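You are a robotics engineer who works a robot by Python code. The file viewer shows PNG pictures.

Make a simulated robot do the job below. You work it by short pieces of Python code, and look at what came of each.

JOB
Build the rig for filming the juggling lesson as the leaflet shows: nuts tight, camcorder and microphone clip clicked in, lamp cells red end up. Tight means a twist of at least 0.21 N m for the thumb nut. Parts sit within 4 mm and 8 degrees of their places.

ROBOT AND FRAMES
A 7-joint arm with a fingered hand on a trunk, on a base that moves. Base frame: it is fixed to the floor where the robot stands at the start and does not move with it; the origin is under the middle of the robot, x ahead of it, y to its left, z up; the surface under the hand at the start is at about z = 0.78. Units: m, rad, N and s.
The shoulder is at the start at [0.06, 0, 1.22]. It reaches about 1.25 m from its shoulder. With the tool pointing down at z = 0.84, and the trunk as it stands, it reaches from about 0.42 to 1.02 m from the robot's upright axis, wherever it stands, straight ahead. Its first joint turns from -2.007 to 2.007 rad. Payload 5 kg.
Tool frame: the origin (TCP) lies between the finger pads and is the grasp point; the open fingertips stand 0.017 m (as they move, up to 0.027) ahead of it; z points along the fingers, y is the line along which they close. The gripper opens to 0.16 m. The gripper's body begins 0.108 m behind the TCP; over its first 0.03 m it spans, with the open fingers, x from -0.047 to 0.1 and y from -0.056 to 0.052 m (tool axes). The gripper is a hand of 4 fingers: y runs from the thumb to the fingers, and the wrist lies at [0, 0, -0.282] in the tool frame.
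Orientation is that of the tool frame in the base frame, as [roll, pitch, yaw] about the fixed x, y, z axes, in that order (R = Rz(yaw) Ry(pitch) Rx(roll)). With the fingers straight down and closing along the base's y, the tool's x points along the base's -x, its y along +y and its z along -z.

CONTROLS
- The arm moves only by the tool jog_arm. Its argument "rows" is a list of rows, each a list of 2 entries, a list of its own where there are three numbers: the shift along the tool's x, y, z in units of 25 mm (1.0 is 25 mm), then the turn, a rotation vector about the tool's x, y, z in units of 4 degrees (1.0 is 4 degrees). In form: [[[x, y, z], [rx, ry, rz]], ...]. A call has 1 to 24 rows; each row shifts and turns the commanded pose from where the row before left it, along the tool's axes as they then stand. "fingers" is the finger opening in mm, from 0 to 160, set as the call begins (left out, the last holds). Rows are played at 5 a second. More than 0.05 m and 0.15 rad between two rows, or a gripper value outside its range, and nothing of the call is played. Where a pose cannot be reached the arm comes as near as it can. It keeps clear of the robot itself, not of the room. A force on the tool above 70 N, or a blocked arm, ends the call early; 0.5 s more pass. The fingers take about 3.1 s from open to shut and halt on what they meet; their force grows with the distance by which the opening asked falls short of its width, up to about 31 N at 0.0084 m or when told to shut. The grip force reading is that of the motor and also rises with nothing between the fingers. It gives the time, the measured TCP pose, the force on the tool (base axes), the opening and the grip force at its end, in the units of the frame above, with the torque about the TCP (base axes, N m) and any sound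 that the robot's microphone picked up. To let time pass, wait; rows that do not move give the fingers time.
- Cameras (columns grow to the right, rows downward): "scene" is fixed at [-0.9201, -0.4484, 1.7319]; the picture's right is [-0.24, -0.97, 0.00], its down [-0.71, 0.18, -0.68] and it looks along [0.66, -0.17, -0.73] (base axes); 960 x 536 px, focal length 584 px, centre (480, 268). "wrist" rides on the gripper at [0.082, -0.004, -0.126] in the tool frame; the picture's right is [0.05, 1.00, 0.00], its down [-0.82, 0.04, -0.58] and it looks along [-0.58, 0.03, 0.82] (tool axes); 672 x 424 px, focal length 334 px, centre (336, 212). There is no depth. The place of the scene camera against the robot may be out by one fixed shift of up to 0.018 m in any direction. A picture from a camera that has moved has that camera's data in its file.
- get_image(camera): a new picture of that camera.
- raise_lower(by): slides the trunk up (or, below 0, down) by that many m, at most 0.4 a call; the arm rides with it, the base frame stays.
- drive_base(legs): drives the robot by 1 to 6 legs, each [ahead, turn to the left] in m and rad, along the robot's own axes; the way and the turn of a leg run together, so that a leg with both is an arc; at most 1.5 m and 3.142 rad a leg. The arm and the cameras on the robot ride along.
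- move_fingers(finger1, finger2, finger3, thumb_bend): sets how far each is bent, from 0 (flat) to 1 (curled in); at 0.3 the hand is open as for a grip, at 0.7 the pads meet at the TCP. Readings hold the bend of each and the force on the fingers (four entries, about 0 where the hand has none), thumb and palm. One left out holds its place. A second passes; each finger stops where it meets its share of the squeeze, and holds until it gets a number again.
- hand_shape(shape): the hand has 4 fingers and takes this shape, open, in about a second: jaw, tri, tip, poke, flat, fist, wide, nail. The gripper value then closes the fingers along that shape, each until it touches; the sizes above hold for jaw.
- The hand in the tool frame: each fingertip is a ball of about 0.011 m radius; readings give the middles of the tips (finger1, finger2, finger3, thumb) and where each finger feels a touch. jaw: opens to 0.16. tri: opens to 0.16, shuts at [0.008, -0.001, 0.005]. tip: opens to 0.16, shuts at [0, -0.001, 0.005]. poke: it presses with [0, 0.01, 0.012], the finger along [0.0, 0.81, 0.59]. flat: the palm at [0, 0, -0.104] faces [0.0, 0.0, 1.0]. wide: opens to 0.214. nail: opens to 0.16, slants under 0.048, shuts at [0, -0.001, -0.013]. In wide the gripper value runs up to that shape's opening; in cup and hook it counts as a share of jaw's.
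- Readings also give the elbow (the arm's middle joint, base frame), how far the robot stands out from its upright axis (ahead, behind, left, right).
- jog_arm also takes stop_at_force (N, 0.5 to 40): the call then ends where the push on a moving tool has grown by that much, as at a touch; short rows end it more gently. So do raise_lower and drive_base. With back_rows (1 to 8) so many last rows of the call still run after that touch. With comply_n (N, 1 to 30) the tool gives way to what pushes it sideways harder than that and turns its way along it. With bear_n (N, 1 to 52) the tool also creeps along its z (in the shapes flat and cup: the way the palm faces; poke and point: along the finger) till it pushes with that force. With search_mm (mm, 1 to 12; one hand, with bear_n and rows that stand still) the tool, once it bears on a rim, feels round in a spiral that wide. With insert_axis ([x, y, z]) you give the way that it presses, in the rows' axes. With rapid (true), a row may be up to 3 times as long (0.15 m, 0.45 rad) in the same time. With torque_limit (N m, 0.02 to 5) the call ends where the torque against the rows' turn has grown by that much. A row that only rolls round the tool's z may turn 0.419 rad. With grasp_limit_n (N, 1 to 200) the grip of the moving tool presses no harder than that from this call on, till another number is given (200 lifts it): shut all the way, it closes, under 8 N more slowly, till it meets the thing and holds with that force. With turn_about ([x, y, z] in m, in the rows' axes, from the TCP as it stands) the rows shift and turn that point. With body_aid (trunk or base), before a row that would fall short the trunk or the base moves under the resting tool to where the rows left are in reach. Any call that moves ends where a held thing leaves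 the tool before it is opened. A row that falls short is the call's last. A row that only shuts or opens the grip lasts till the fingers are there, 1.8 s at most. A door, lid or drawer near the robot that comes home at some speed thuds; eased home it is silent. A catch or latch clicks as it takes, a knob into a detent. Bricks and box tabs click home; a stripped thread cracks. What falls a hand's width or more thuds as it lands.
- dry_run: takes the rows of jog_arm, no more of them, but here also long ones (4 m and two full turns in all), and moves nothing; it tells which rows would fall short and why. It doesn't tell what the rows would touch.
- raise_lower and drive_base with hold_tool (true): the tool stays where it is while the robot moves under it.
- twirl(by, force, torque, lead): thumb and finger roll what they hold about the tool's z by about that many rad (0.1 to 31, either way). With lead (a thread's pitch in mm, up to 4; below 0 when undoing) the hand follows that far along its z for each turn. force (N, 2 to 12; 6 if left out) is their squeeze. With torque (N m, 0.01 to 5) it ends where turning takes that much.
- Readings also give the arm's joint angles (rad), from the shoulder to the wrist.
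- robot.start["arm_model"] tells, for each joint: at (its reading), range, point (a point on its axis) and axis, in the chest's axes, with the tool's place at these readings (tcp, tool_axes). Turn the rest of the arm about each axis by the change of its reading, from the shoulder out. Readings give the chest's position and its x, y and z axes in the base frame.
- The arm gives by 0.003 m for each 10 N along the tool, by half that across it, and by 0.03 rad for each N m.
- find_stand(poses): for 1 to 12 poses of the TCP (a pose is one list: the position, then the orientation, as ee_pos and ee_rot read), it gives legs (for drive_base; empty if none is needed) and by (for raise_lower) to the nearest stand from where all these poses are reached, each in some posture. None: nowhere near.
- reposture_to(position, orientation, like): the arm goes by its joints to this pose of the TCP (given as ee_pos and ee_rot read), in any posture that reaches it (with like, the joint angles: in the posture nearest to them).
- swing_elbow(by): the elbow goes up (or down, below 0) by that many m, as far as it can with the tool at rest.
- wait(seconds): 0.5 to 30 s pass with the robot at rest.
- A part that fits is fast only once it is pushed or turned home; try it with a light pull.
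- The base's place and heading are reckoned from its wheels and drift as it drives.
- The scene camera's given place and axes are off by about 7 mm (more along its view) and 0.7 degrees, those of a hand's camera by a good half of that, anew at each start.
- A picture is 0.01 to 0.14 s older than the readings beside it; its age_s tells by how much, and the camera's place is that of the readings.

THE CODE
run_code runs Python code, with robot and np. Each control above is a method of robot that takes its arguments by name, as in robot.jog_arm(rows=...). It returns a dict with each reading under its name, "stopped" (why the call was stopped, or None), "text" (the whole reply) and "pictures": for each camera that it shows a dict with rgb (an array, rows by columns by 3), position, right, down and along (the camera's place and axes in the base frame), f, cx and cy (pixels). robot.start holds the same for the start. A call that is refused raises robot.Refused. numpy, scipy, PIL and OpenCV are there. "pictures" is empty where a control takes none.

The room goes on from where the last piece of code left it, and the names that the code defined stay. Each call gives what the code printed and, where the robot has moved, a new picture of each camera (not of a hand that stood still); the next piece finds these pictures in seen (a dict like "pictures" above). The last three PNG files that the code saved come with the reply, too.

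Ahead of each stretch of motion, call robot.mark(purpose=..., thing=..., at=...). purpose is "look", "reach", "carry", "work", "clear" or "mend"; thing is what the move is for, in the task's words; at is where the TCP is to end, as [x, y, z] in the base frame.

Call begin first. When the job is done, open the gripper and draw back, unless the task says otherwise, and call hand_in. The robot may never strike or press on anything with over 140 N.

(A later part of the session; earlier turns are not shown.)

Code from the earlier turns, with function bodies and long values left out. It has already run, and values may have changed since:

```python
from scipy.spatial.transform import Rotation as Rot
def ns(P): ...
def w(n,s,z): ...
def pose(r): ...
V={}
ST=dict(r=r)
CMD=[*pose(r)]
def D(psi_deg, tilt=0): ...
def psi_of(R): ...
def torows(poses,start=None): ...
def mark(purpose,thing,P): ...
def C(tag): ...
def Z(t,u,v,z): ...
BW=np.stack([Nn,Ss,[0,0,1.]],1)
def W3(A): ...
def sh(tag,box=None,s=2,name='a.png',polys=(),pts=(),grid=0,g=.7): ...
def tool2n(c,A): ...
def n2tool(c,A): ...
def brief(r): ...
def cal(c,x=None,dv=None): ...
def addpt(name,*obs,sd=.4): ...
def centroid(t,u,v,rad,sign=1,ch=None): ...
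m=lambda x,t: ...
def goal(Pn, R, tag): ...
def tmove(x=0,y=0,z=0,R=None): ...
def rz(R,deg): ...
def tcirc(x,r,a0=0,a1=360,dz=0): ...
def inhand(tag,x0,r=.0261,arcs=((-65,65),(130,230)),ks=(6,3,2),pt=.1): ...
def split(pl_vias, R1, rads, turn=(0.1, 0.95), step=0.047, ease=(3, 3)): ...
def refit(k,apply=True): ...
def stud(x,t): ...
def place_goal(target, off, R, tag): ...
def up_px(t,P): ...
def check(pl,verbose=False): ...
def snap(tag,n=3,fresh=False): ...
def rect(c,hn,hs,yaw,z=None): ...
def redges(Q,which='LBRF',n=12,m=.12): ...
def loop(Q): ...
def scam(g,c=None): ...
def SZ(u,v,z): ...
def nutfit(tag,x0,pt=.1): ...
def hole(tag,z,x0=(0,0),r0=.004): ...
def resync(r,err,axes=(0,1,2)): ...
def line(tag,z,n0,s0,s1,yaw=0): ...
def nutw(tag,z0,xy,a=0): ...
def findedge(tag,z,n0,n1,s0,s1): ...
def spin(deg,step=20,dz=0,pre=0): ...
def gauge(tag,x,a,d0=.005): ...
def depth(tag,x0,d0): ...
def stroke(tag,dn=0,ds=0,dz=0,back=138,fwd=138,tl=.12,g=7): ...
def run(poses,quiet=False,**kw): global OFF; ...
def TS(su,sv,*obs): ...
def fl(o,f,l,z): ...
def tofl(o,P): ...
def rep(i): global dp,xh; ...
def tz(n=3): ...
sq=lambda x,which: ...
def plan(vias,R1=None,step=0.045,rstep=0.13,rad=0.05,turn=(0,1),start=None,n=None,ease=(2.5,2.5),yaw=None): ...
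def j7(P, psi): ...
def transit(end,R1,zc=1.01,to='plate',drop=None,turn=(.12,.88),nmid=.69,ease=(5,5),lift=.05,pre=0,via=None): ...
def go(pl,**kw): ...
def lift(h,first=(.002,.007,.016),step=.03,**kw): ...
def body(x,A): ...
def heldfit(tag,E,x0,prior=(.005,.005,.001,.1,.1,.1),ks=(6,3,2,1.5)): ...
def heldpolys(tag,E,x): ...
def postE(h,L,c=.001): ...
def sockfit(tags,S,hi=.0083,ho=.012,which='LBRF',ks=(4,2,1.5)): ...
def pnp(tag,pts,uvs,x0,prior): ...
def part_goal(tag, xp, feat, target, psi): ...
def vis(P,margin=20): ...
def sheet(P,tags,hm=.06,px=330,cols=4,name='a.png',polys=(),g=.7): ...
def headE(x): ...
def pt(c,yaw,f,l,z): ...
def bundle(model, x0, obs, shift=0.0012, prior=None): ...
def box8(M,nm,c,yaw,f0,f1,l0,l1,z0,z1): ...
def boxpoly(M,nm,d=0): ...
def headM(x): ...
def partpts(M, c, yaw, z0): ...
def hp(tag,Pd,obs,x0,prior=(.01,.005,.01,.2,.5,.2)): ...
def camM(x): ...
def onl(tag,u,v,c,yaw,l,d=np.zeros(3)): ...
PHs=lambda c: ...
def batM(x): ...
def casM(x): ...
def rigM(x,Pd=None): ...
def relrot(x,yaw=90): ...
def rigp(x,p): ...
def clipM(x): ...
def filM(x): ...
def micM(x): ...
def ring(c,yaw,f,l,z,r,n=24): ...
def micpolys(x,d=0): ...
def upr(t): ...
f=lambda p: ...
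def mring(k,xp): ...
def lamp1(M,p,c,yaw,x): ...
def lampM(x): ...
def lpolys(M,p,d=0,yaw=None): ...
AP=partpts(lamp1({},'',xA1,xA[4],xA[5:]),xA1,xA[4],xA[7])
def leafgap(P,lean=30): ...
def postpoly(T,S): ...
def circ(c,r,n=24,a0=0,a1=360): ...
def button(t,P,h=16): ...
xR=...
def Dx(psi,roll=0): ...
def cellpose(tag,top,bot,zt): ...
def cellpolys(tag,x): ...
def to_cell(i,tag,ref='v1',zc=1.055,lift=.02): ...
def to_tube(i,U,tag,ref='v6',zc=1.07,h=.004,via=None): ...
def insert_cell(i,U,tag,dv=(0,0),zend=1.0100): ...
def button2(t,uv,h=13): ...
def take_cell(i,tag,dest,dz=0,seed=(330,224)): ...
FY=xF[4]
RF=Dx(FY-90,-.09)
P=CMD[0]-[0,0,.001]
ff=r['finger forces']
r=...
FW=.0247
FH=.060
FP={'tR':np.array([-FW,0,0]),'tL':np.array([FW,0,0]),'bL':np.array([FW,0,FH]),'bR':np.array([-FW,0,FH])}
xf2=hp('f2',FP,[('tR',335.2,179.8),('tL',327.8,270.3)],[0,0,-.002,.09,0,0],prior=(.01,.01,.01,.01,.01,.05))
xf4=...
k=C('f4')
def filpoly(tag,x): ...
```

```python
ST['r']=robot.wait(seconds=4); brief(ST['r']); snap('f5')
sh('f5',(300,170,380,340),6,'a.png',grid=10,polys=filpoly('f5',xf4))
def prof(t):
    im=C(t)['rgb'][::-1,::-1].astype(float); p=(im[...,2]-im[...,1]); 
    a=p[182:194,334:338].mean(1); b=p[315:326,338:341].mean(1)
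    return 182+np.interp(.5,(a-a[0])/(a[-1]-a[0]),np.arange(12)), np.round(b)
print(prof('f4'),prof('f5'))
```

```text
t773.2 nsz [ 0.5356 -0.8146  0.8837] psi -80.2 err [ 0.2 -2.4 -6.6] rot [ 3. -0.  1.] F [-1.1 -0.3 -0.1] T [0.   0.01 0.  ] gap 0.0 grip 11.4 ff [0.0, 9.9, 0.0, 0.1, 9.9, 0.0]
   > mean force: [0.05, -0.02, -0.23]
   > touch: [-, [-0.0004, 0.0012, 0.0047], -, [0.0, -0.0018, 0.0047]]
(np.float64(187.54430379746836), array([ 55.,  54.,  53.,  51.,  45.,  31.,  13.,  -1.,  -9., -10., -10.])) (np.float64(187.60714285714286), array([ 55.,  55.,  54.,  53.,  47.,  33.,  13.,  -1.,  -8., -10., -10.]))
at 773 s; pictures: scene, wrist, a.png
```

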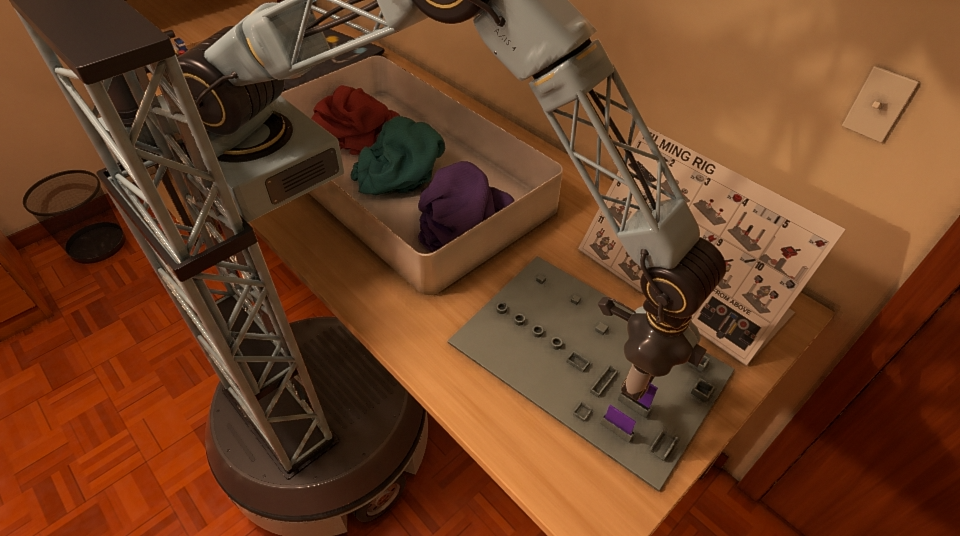

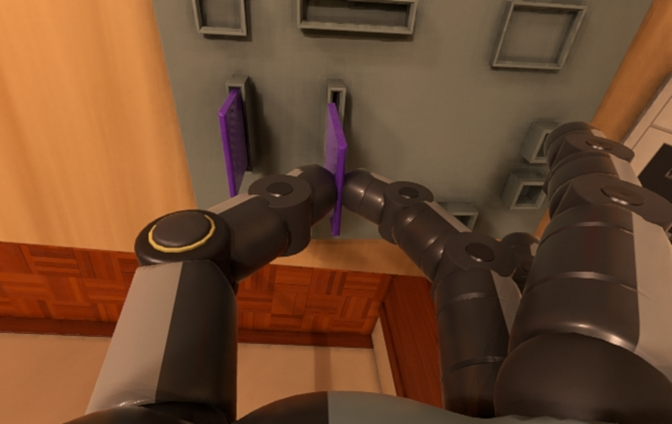

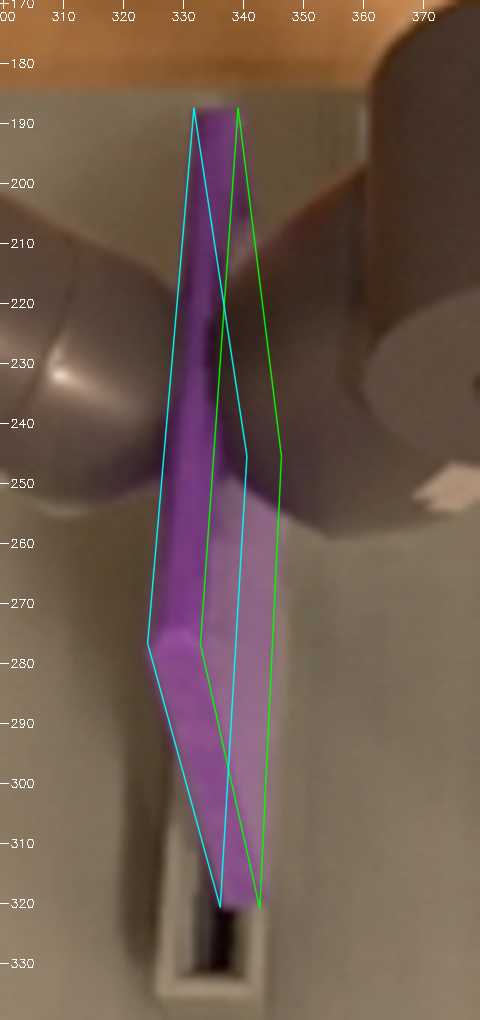

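```python
xf=xf4.copy()
SLOT=pt(np.array([.3055,.5185]),1.8,-.018,0,.980); print(SLOT)
Pg,Rg=part_goal('r4',xf,[0,0,FH],SLOT+[-.003,0,.020],1.8-90)
pl=transit(Pg,Rg,zc=1.09,to='plate',drop=.02,lift=.02,nmid=.67)
for P,R in pl[::2]: print(np.round(ns(P),3),round(psi_of(R)))
dr=robot.dry_run(rows=torows(pl))['text']; print(dr[:100])
if 'every row is in reach' in dr:
    mark('carry','filter 1',Pg-[0,0,.053])
    r=go(pl); snap('f6')
    sh('f6',(250,170,400,390),4.5,'a.png',grid=10,g=.55,polys=filpoly('f6',xf))
```

```text
[0.2875 0.5179 0.98  ]
yaw -8, j7 -93 -> 85
[ 0.535 -0.812  0.903] -80
[ 0.536 -0.81   0.979] -80
[ 0.56  -0.729  1.085] -80
[ 0.608 -0.567  1.093] -81
[ 0.646 -0.401  1.094] -83
[ 0.666 -0.233  1.095] -84
[ 0.67  -0.063  1.095] -85
[0.646 0.105 1.095] -86
[0.57  0.255 1.095] -87
[0.451 0.376 1.094] -88
[0.341 0.469 1.094] -88
[0.284 0.517 1.086] -88
every row is in reach
fingertips at the last pose, as now bent (base frame): [[0.666, -0.071, 1.073]
t778.9 nsz [0.2802 0.5166 1.068 ] psi -88.1 err [-2.  -2.  -5.3] rot [ 3. -0. -5.] F [ 0.9 -0.7  0.6] T [-0.01 -0.04  0.01] gap 0.0 grip 11.4 ff [0.0, 9.2, 0.0, 0.1, 9.3, 0.0]
   > touch: [-, [0.0004, 0.0014, 0.0044], -, [-0.0007, -0.0021, 0.0049]]
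   joints [-1.204, 0.483, 0.379, 1.916, -0.374, 0.81, 1.824]
at 779 s; pictures: scene, wrist, a.png
```

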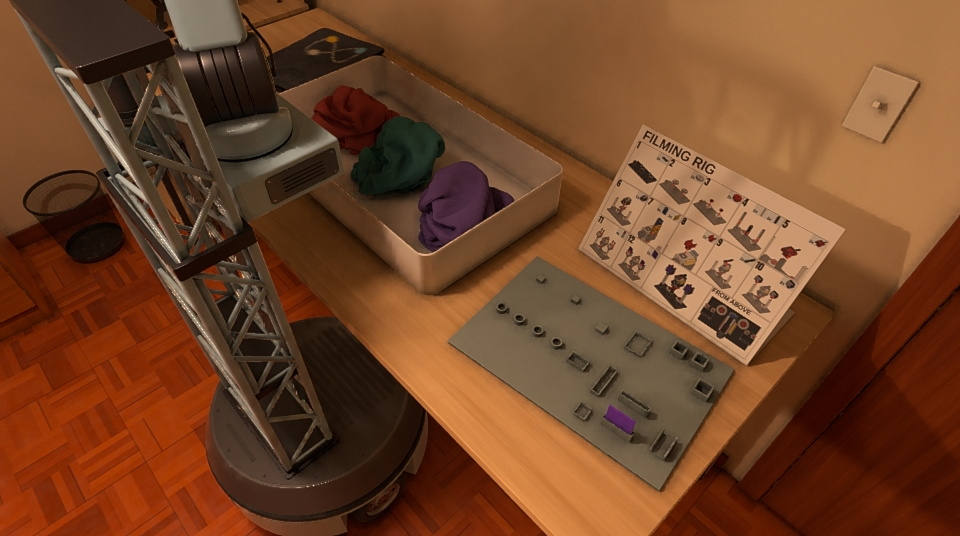

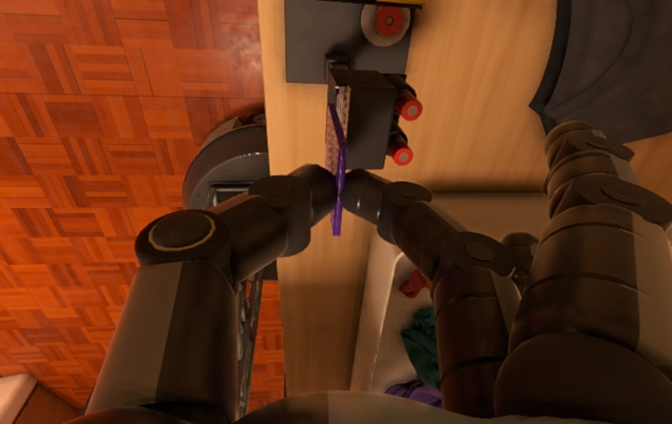

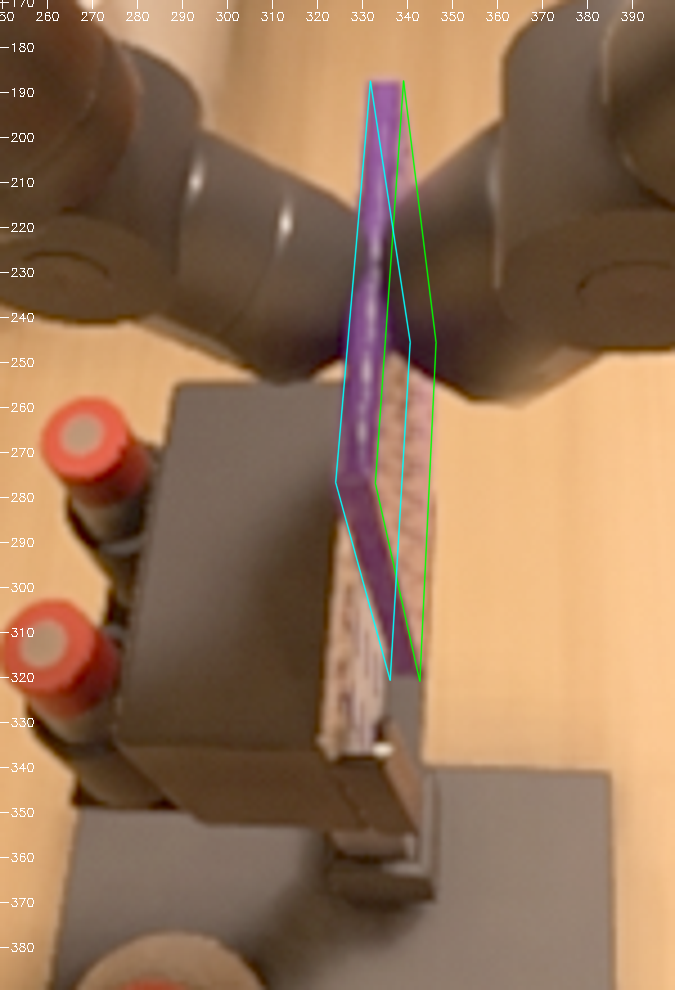

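```python
sh('f6',(265,245,355,365),8,'a.png',grid=10,g=.55)
sh('f6',(312,305,352,360),16,'b.png',grid=5,g=.55)
```

```text
at 779 s; pictures: a.png, b.png
```

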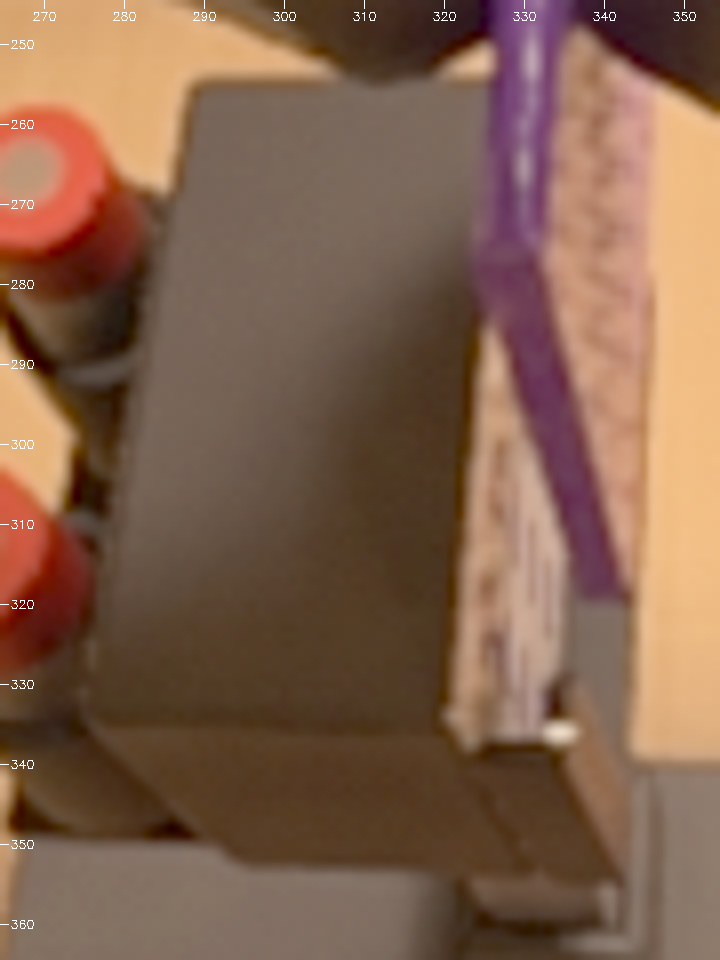

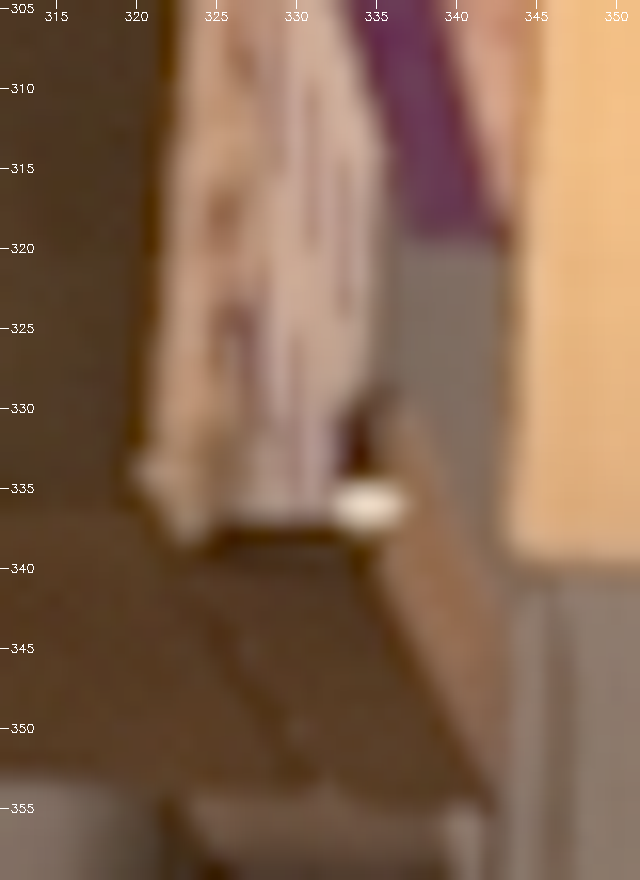

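```python
pk4=[('yBR1',288.5,254.3),('yBL1',275.3,334.7),('yFL1',320,336.3),('yBL0',293.5,352.8),('yFL0',330.7,354.3),('rFL0',342.5,355),('rFL1',335,339.3)]
x4,_=bundle(lambda x:rigM(x,AP),[.3055,.5185,.9886,1.8,0,0],[('f6',*p) for p in pk4],shift=1e-5,prior=[.01,.01,.001,5,.05,.05])
def lampfl(x,tag,u,v,d):
    # point of the picture on the lamp's plane d under its top -> (l,f)
    Rm=(D(x[3]-90)@Rot.from_rotvec([x[4],x[5],0]).as_matrix()); P=Z(tag,u,v,x[2]-d)
    for i in range(3):
        q=Rm.T@W3(P-x[:3]); P=Z(tag,u,v,P[2]+(q[2]-d))
    return np.round(q*1e3,1)
for nm,u,v in [('lip inner',332.8,333),('lip outer',335.7,331),('lip end',334,328.7),('side inner',328,337.2)]: print(nm,lampfl(x4,'f6',u,v,.0085))
print('led top',lampfl(x4,'f6',321.3,330,.002),lampfl(x4,'f6',324,330,.002)); print('led foot',lampfl(x4,'f6',335.3,322,.0455),'floor front',lampfl(x4,'f6',343.5,325,.0455))
for nm,u,v in [('lip inner',380.5,225),('lip outer',382.7,225),('lip end',381,230),('side inner',376,221.3),('near lip inner',382,304),('near lip outer',385.8,304),('near lip end',384,299),('near side inner',376,308.5)]: print(nm,lampfl(xR,'r7',u,v,.0085))
print('led top',lampfl(xR,'r7',371,280,.002),lampfl(xR,'r7',373.3,280,.002))
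```

```text
x [ 0.3079  0.5187  0.9886  1.364   0.0397 -0.0039] 
sd [0.0002 0.0003 0.0007 0.3106 0.006  0.0055] 
shifts {'f6': [0.0, 0.0, 0.0]} rms px 0.43
lip inner [ 23.3 -20.5   8.5]
lip outer [ 22.  -22.3   8.5]
lip end [ 20.6 -21.1   8.5]
side inner [ 26.  -17.7   8.5]
led top [ 23.5 -14.2   2. ] [ 23.4 -15.9   2. ]
led foot [  5.2 -16.   45.5] floor front [  7.2 -22.3  45.5]
lip inner [-24.2 -20.9   8.5]
lip outer [-24.2 -22.2   8.5]
lip end [-20.7 -21.1   8.5]
side inner [-26.8 -18.3   8.5]
near lip inner [ 24.3 -20.3   8.5]
near lip outer [ 24.2 -22.3   8.5]
near lip end [ 21.6 -21.4   8.5]
near side inner [ 26.8 -17.2   8.5]
led top [ 14.2 -14.4   2. ] [ 14.2 -15.6   2. ]
at 779 s; pictures: none, as the robot has not moved
```

```python
xf=hp('f6',FP,[('tR',335.6,187.5),('tL',328.4,276.6),('bL',339.4,319.7)],xf,prior=(.01,.01,.001,.2,.2,.1))
def lampR(x): return D(x[3]-90)@Rot.from_rotvec([x[4],x[5],0]).as_matrix()
def lampP(x,l,f,d): return x[:3]+(lampR(x)@np.array([l,f,d]))@BW
def fil_goal(tag,x,xf,l,f,d):
    R=lampR(x)@Rot.from_rotvec(xf[3:6]).as_matrix().T
    return place_goal(lampP(x,l,f,d),body(xf,[0,0,FH]),R,tag)
def fil_in_lamp(tag,x,xf):
    return np.round(np.array([lampR(x).T@W3(tool2n(C(tag),body(xf,FP[k]))-x[:3]) for k in ('bL','bR','tL','tR')])*1e3,1)
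print(fil_in_lamp('f6',x4,xf))
Pg,Rg=fil_goal('f6',x4,xf,0,-.0205,.0045); print(ns(Pg-CMD[0]))
Pg=Pg+W3([-.001,-.001,.001])   # the arm's offset after a fast arrival relaxes by about this much
mark('carry','filter 1',Pg-[0,0,.038])
r=run(plan([Pg+[0,0,.011],Pg],Rg,step=.008,rad=.008,ease=(1.5,2.5),turn=(0,.7))); snap('f7')
print(fil_in_lamp('f7',x4,xf))
def lampoly(x):
    L=lambda pts:np.array([lampP(x,*p) for p in pts])
    return [L([(-.0275,-.0143,0),(.0275,-.0143,0),(.0275,.0143,0),(-.0275,.0143,0),(-.0275,-.0143,0)]),L([(.0275,-.0143,.0085),(.0275,-.0223,.0085),(.0275,-.0223,.0485),(.0275,.0143,.0485)])]
sh('f7',(265,225,365,355),7,'a.png',grid=10,g=.55,polys=filpoly('f7',xf)+lampoly(x4))
```

```text
pnp [-0.0004  0.0012  0.0041  0.0937 -0.0031  0.0021] [-0.   0.2 -0.  -0.1  0.  -0.1]
[[ 21.9 -27.4 -14.3]
 [-27.5 -27.1 -14.5]
 [ 22.1 -29.8 -74.3]
 [-27.3 -29.5 -74.4]]
[ 0.0085  0.0027 -0.0191]
t780.3 nsz [0.291  0.5194 1.0515] psi -88.5 err [ 1.3 -1.  -3.6] rot [-2.  4. -5.] F [ 0.1  0.3 -0.6] T [-0.    0.06 -0.01] gap 0.0 grip 11.0 ff [0.1, 9.3, 0.0, 0.0, 9.3, 0.0]
   > touch: [-, [-0.0003, 0.0014, 0.005], -, [-0.0004, -0.0028, 0.0046]]
[[ 25.4 -17.7   2.2]
 [-24.  -17.7   2.4]
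 [ 25.2 -18.  -57.8]
 [-24.2 -17.9 -57.6]]
at 780 s; pictures: scene, wrist, a.png
```

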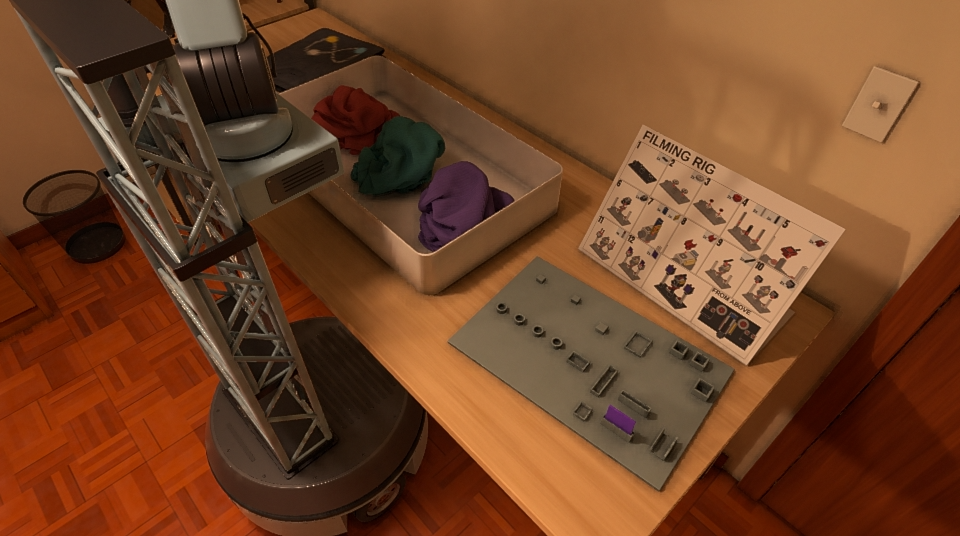

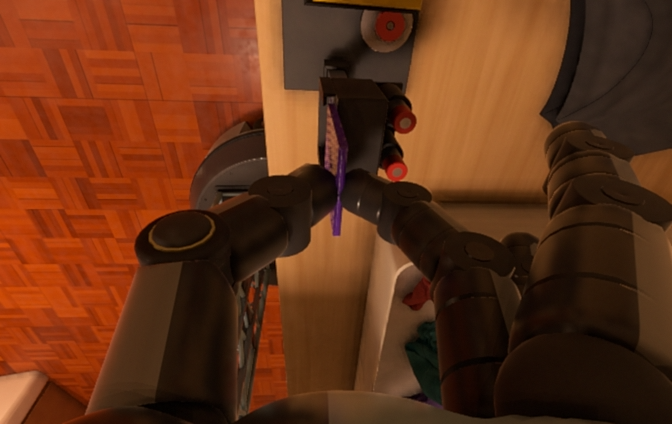

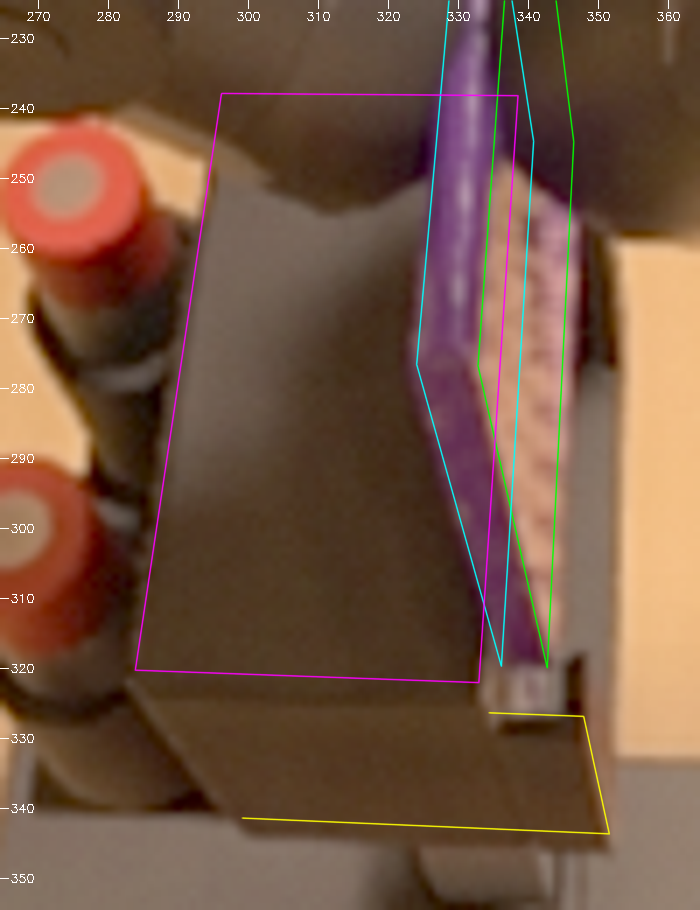

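```python
sh('f7',(322,295,360,352),17,'a.png',grid=5,g=.5)
sh('f7',(275,300,360,352),11,'b.png',grid=5,g=.45)
```

```text
at 780 s; pictures: a.png, b.png
```

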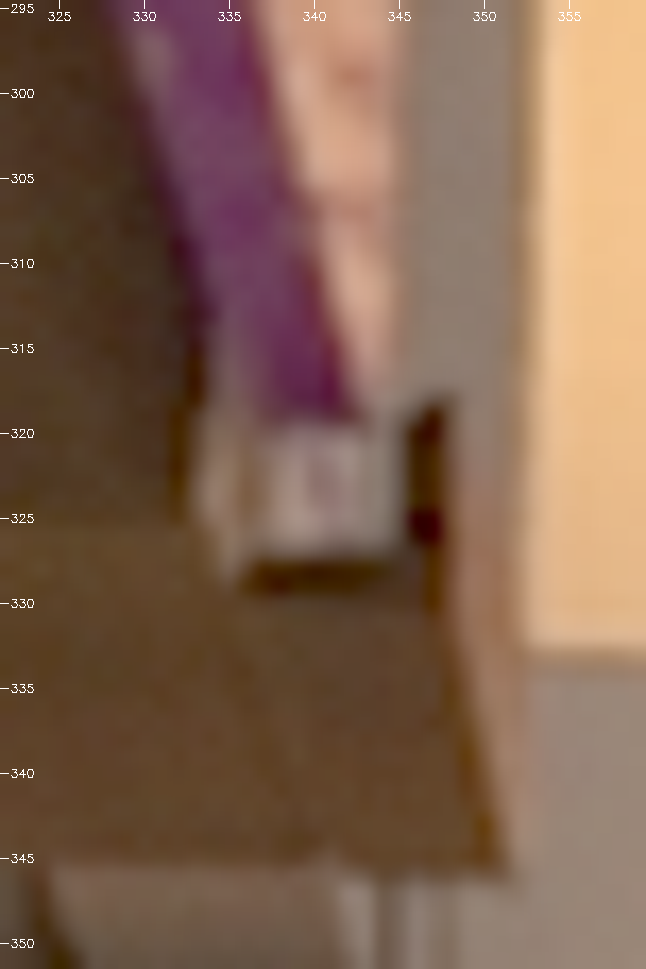

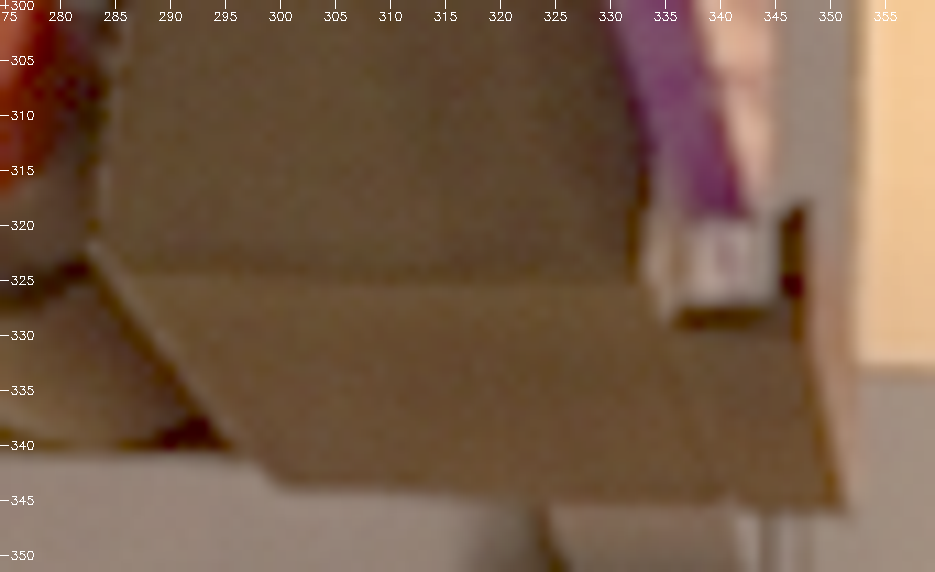

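```python
pk5=[('yBL1',283.2,323.2),('yFL1',332.7,325.2),('yBL0',299,343.8),('yFL0',340,345.3),('rFL0',351.5,346.3),('rFL1',347.8,329.8)]
x5,_=bundle(lambda x:rigM(x,AP),x4,[('f7',*p) for p in pk5],shift=1e-5,prior=[.003,.003,.001,.3,.006,.006])
print(fil_in_lamp('f7',x5,xf))
k=C('f7'); print(ns(k['P']),ns(pose(ST['r'])[0]))
sh('f7',(265,225,365,355),7,'a.png',grid=10,g=.55,polys=filpoly('f7',xf)+lampoly(x5))
```

```text
x [ 0.3079  0.5203  0.9886  1.3434  0.0412 -0.0056] 
sd [0.0002 0.0003 0.0009 0.2501 0.0041 0.004 ] 
shifts {'f7': [-0.0, 0.0, -0.0]} rms px 0.13
[[ 23.8 -17.7   2.2]
 [-25.6 -17.7   2.5]
 [ 23.4 -18.1 -57.8]
 [-26.  -18.  -57.5]]
[0.2908 0.5193 1.051 ] [0.291  0.5194 1.0515]
at 780 s; pictures: a.png
```

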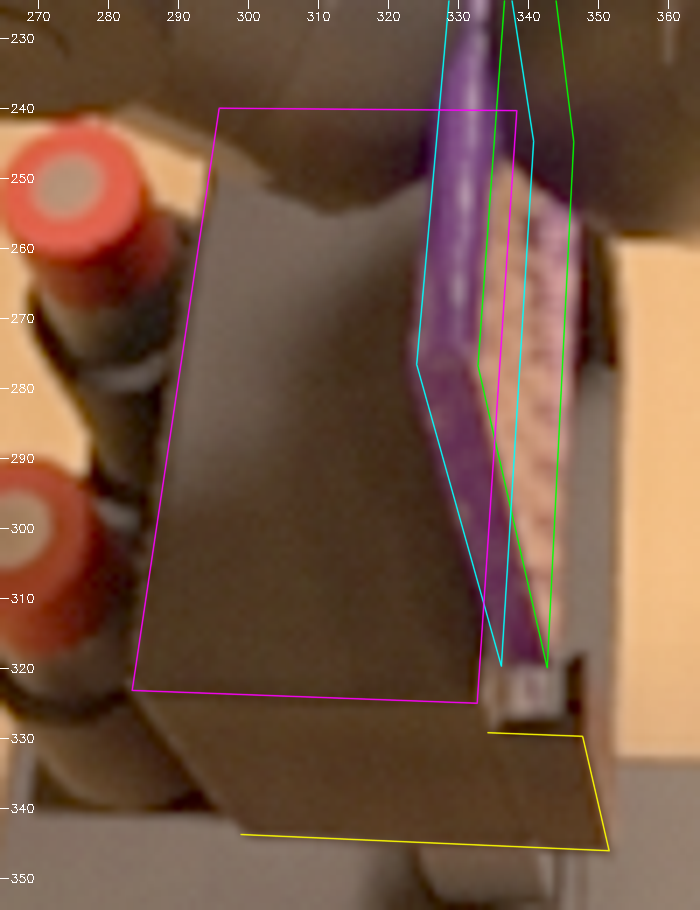

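```python
Rl=lampR(x5); P0=CMD[0].copy()
offs=[(.0005,-.0005,.001),(.0008,-.0007,.004),(.0008,-.0007,.008),(.0008,-.0007,.012),(.0008,-.0007,.017),(.0008,-.0007,.022),(.0008,-.0007,.027),(.0008,-.0007,.032),(.0008,-.0007,.036),(.0008,-.0007,.039),(.0008,-.0007,.0405)]
mark('carry','filter 1',P0+Rl@np.array(offs[-1]))
r=run([(P0+Rl@np.array(o),CMD[1]) for o in offs],stop_at_force=2.5); snap('f8')
print(fil_in_lamp('f8',x5,xf))
sh('f8',(255,175,385,335),6,'a.png',grid=10,g=.55,polys=filpoly('f8',xf)+lampoly(x5))
```

```text
t783.1 nsz [0.2889 0.5202 1.01  ] psi -88.5 err [ 1.6 -0.7 -4.7] rot [-2.  4. -5.] F [-0.5  0.1  0.2] T [ 0.01 -0.    0.01] gap 0.0 grip 11.1 ff [0.1, 10.5, 0.0, 0.0, 10.2, 0.1]
   > touch: [-, [0.0, 0.001, 0.0064], -, [-0.0006, -0.0022, 0.0038]]
   > stopped in row 11: the force on the tool changed by as much as was asked; the commanded pose now lies on the row's line, as far along as the tool got
[[ 24.5 -18.1  43.1]
 [-24.9 -18.   43.4]
 [ 24.1 -18.4 -16.9]
 [-25.3 -18.4 -16.6]]
at 783 s; pictures: scene, wrist, a.png
```

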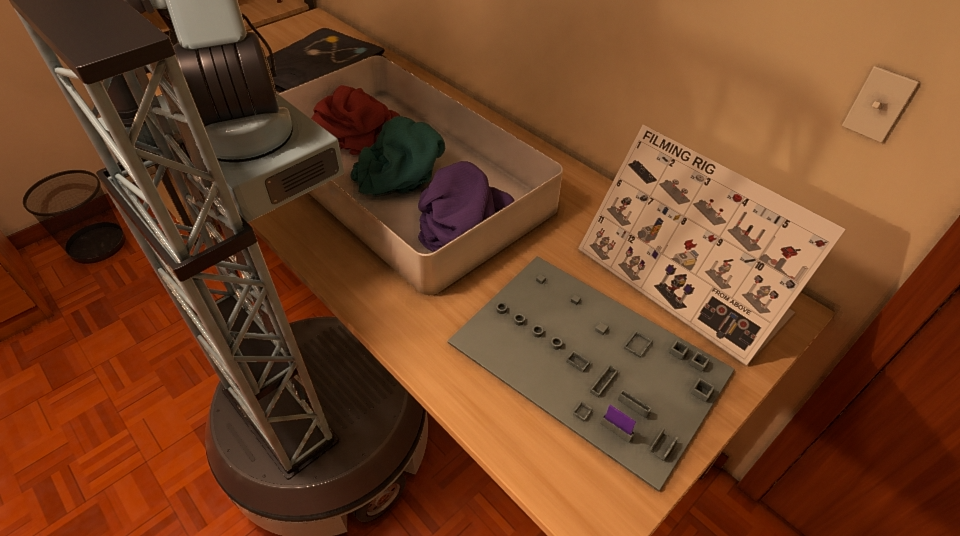

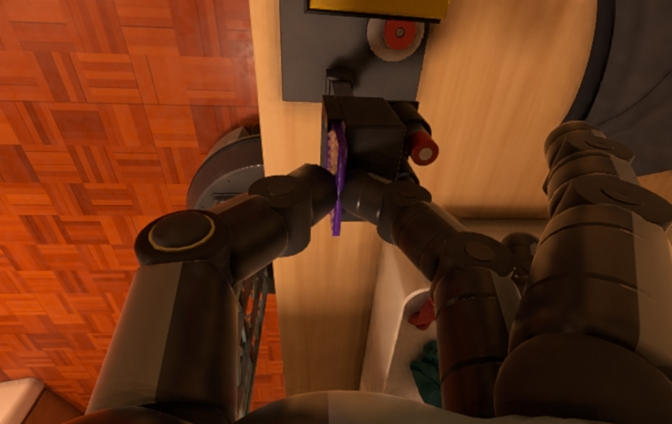

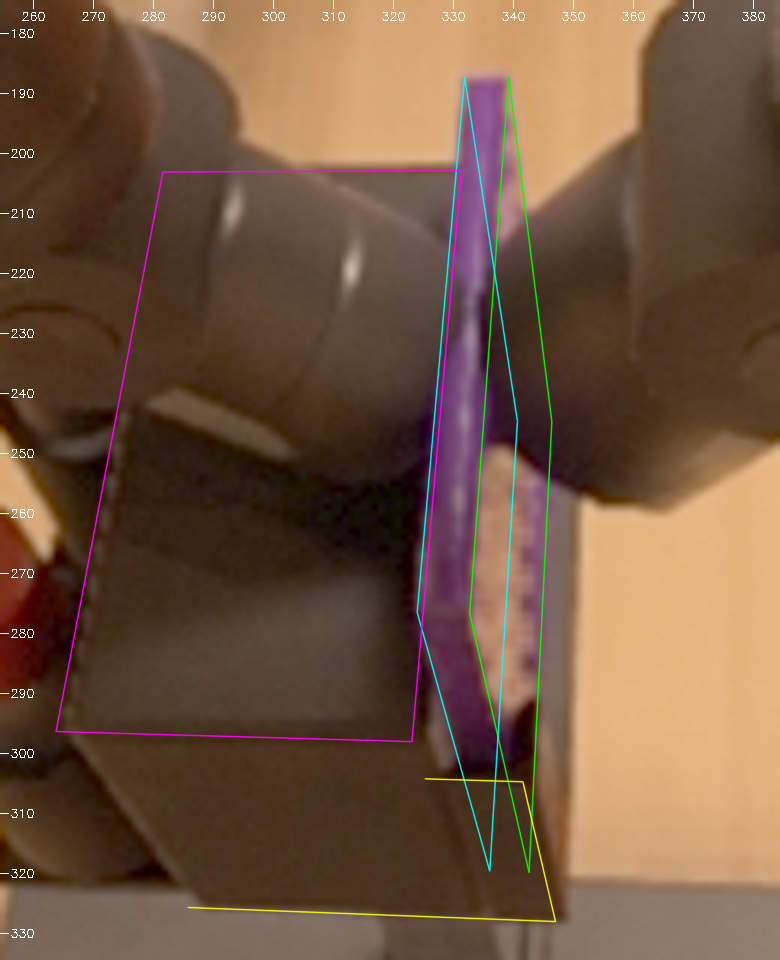

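```python
mark('clear','filter 1',CMD[0]+[0,0,.03])
P0=CMD[0].copy()
r=run([(P0+[0,0,d],CMD[1]) for d in (.0006,.0006,.001,.004,.012,.022,.03)],fingers=18); snap('f9')
sh('f9',(255,205,385,355),6,'a.png',grid=10,g=.55,polys=lampoly(x5)+[[lampP(x5,-FW,-.0182,.0455-FH),lampP(x5,FW,-.0182,.0455-FH)]])
```

```text
t786.1 nsz [0.2884 0.5195 1.0381] psi -88.5 err [ 1.  -1.3 -6.6] rot [-2.  4. -5.] F [ 0.6  0.4 -1.3] T [-0.01  0.03  0.02] gap 0.0201 grip 0.1 ff [0.0, 0.1, 0.0, 0.1, 0.0, 0.0]
at 786 s; pictures: scene, wrist, a.png
```

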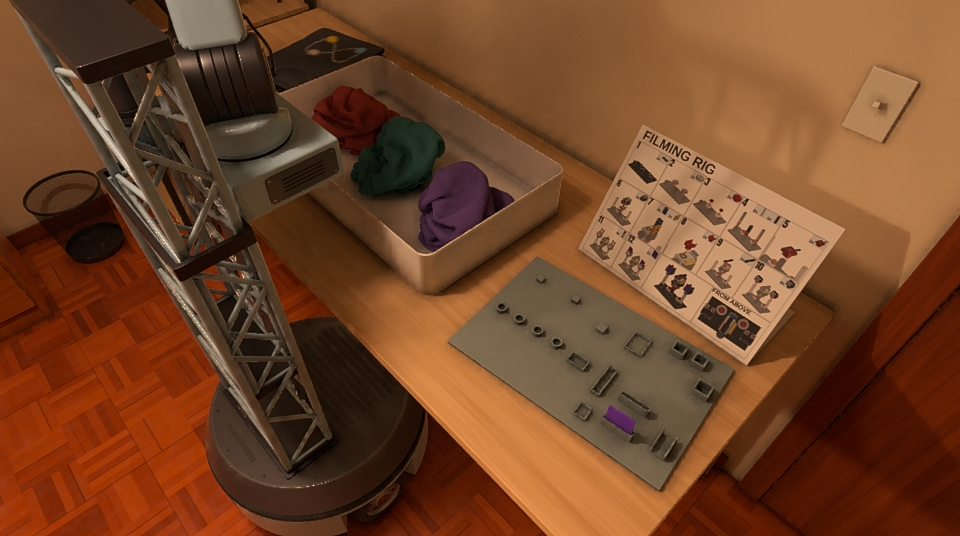

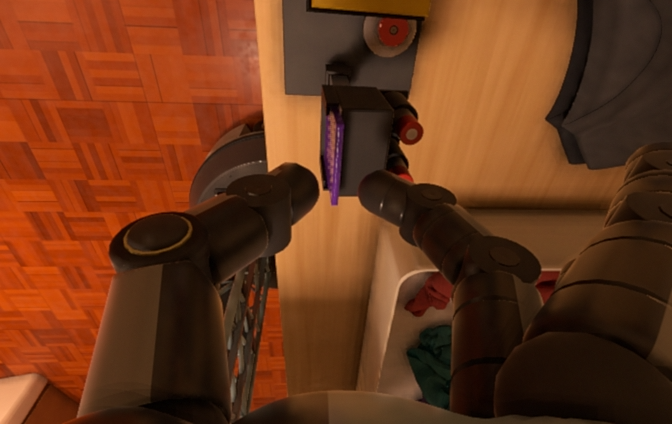

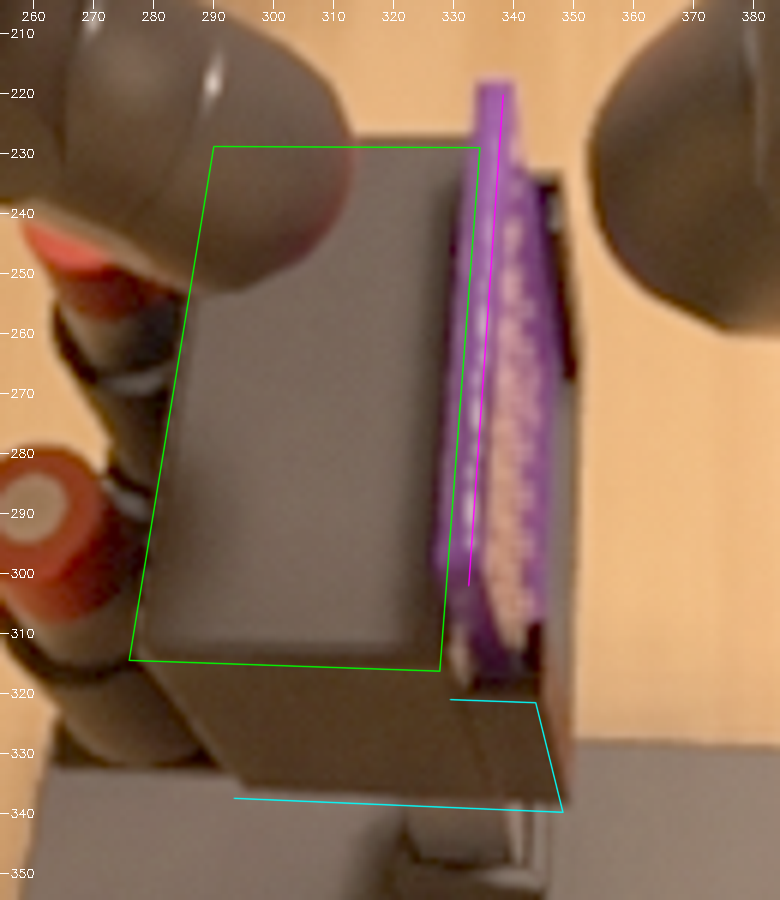

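```python
print(Z('f1',472,276,.8468))
Bn=Z('f0',466.3,293.5,.8468); FB=pt(Bn[:2],FY,0,-FW,.8468); print(Bn,FB)
FT=np.array([0.,.0008,-.002])
Pg,Rg=place_goal(FB,FT,RF,'f2')
pl=transit(Pg+[0,0,.026],Rg,zc=1.06,to='tray',drop=.08,lift=.002,nmid=.65)
for P,R in pl[::2]: print(np.round(ns(P),3),round(psi_of(R)))
dr=robot.dry_run(rows=torows(pl))['text']; print(dr[:100])
if 'every row is in reach' in dr:
    mark('reach','filter 2',Pg)
    r=go(pl,fingers=22)
    if not r['stopped']:
        r=run(plan([Pg],Rg,step=.010,ease=(1.5,2.5)),fingers=17); snap('g0')
        print(n2tool(C('g0'),FB))
        sh('g0',(280,160,400,330),6,'a.png',grid=10,polys=[[pt(FB[:2],FY,0,l,.8468) for l in(-FW,FW)]])
```

```text
[ 0.4757 -0.7985  0.8468]
[ 0.4763 -0.7993  0.8468] [ 0.4806 -0.8237  0.8468]
yaw 9, j7 103 -> -82
[0.289 0.519 1.057] -89
[0.343 0.47  1.066] -89
[0.451 0.372 1.066] -89
[0.564 0.244 1.065] -87
[0.632 0.088 1.065] -86
[ 0.65  -0.082  1.065] -85
[ 0.643 -0.252  1.065] -84
[ 0.615 -0.421  1.064] -83
[ 0.567 -0.585  1.063] -81
[ 0.508 -0.746  1.061] -80
[ 0.479 -0.823  0.967] -80
[ 0.479 -0.823  0.89 ] -80
every row is in reach
fingertips at the last pose, as now bent (base frame): [[-0.394, -0.893, 0.899
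t792.5 nsz [ 0.4807 -0.8219  0.8709] psi -80.0 err [ 1.3  1.2 -6.1] rot [ 4. -2. -1.] F [0.7 0.1 0.1] T [-0.01 -0.    0.01] gap 0.024 grip 0.1 ff [0.0, 0.1, 0.1, 0.0, 0.0, 0.0]
   joints [1.307, 0.956, -0.047, 1.478, 0.201, 0.707, -1.613]
t794.0 nsz [ 0.4807 -0.8236  0.8449] psi -80.1 err [ 1.3 -0.5 -6.1] rot [ 3. -2.  1.] F [-0.9  0.9 -0.2] T [0.04 0.   0.02] gap 0.0172 grip 0.0 ff [0.0, 0.0, 0.1, 0.1, 0.0, 0.1]
[ 0.001   0.0002 -0.0018]
at 794 s; pictures: scene, wrist, a.png
```

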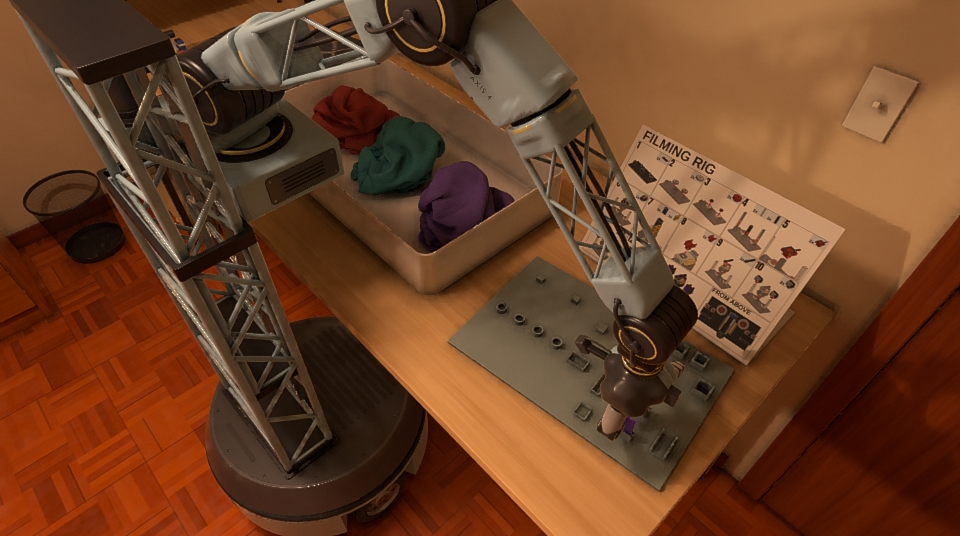

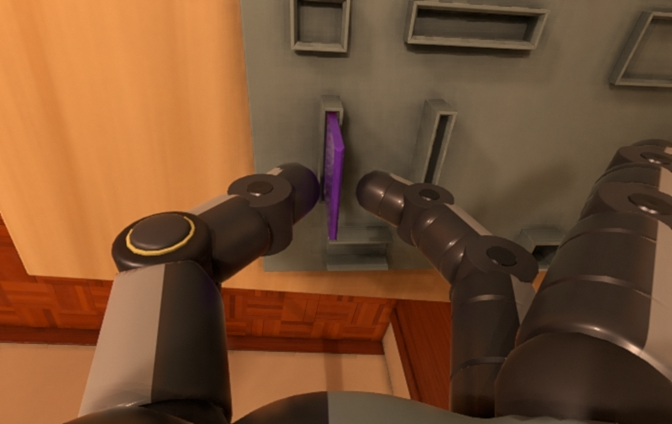

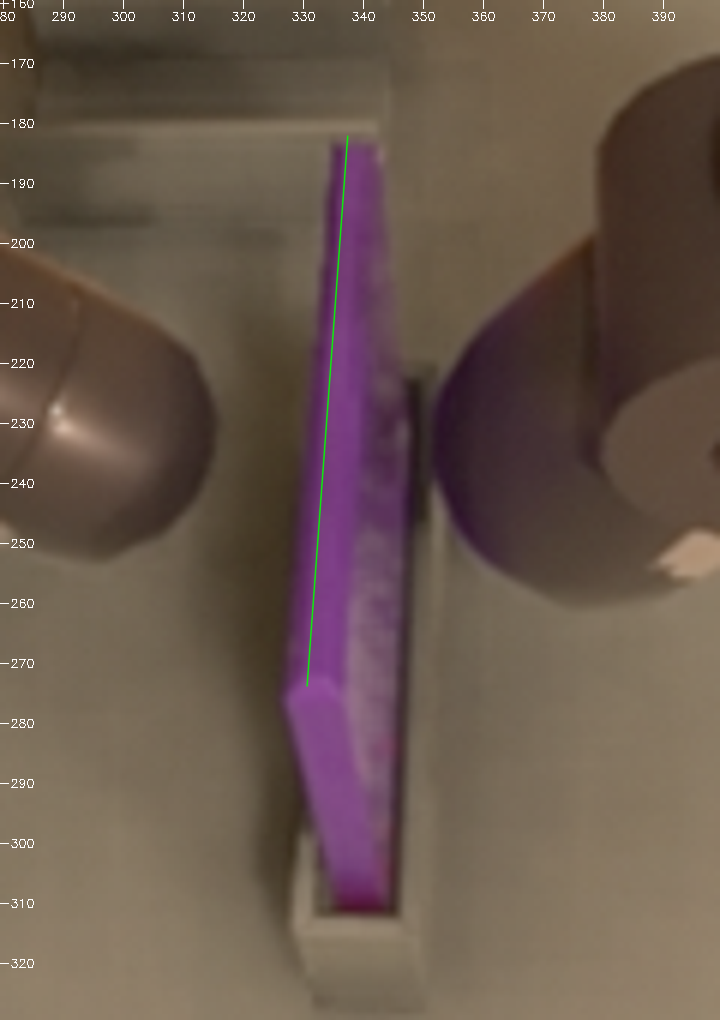

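```python
P=CMD[0]+W3([-.0004,.0005,0])
r=run([(P,CMD[1])]*5,fingers=0,grasp_limit_n=12); ff=r['finger forces']; snap('g1')
sh('g1',(280,160,400,330),5,'a.png',grid=10)
if ff[1]>5 and ff[4]>5:
    mark('carry','filter 2',w(.28,.7365,1.01))
    P0=CMD[0].copy(); dv=W3([.0005,.0012,0])
    r=run([(P0+dv*k+[0,0,d],CMD[1]) for k,d in ((.3,.0015),(.8,.005),(1,.010),(1,.017),(1,.027),(1,.036),(1,.04))]); snap('g2')
    sh('g2',(280,160,400,330),5,'b.png',grid=10)
```

```text
t796.0 nsz [ 0.4797 -0.8234  0.8448] psi -80.1 err [ 0.6 -0.8 -6.2] rot [ 4. -2.  1.] F [0.2 0.1 0. ] T [ 0.01 -0.    0.03] gap 0.0011 grip 11.5 ff [0.1, 10.3, 0.0, 0.1, 10.4, 0.0]
   > mean force: [-0.01, 0.07, 0.2]
   > touch: [-, [0.0008, 0.0019, 0.0054], -, [-0.0001, -0.0026, 0.0054]]
t797.8 nsz [ 0.4794 -0.8208  0.8876] psi -80.0 err [-0.2  0.6 -3.4] rot [ 4. -2. -1.] F [-0.  -0.2 -0.2] T [ 0.06 -0.02 -0.04] gap 0.0011 grip 11.5 ff [0.1, 10.3, 0.0, 0.0, 10.3, 0.1]
   > touch: [-, [0.0001, 0.0018, 0.0053], -, [0.0002, -0.0022, 0.0045]]
at 798 s; pictures: scene, wrist, a.png, b.png
```

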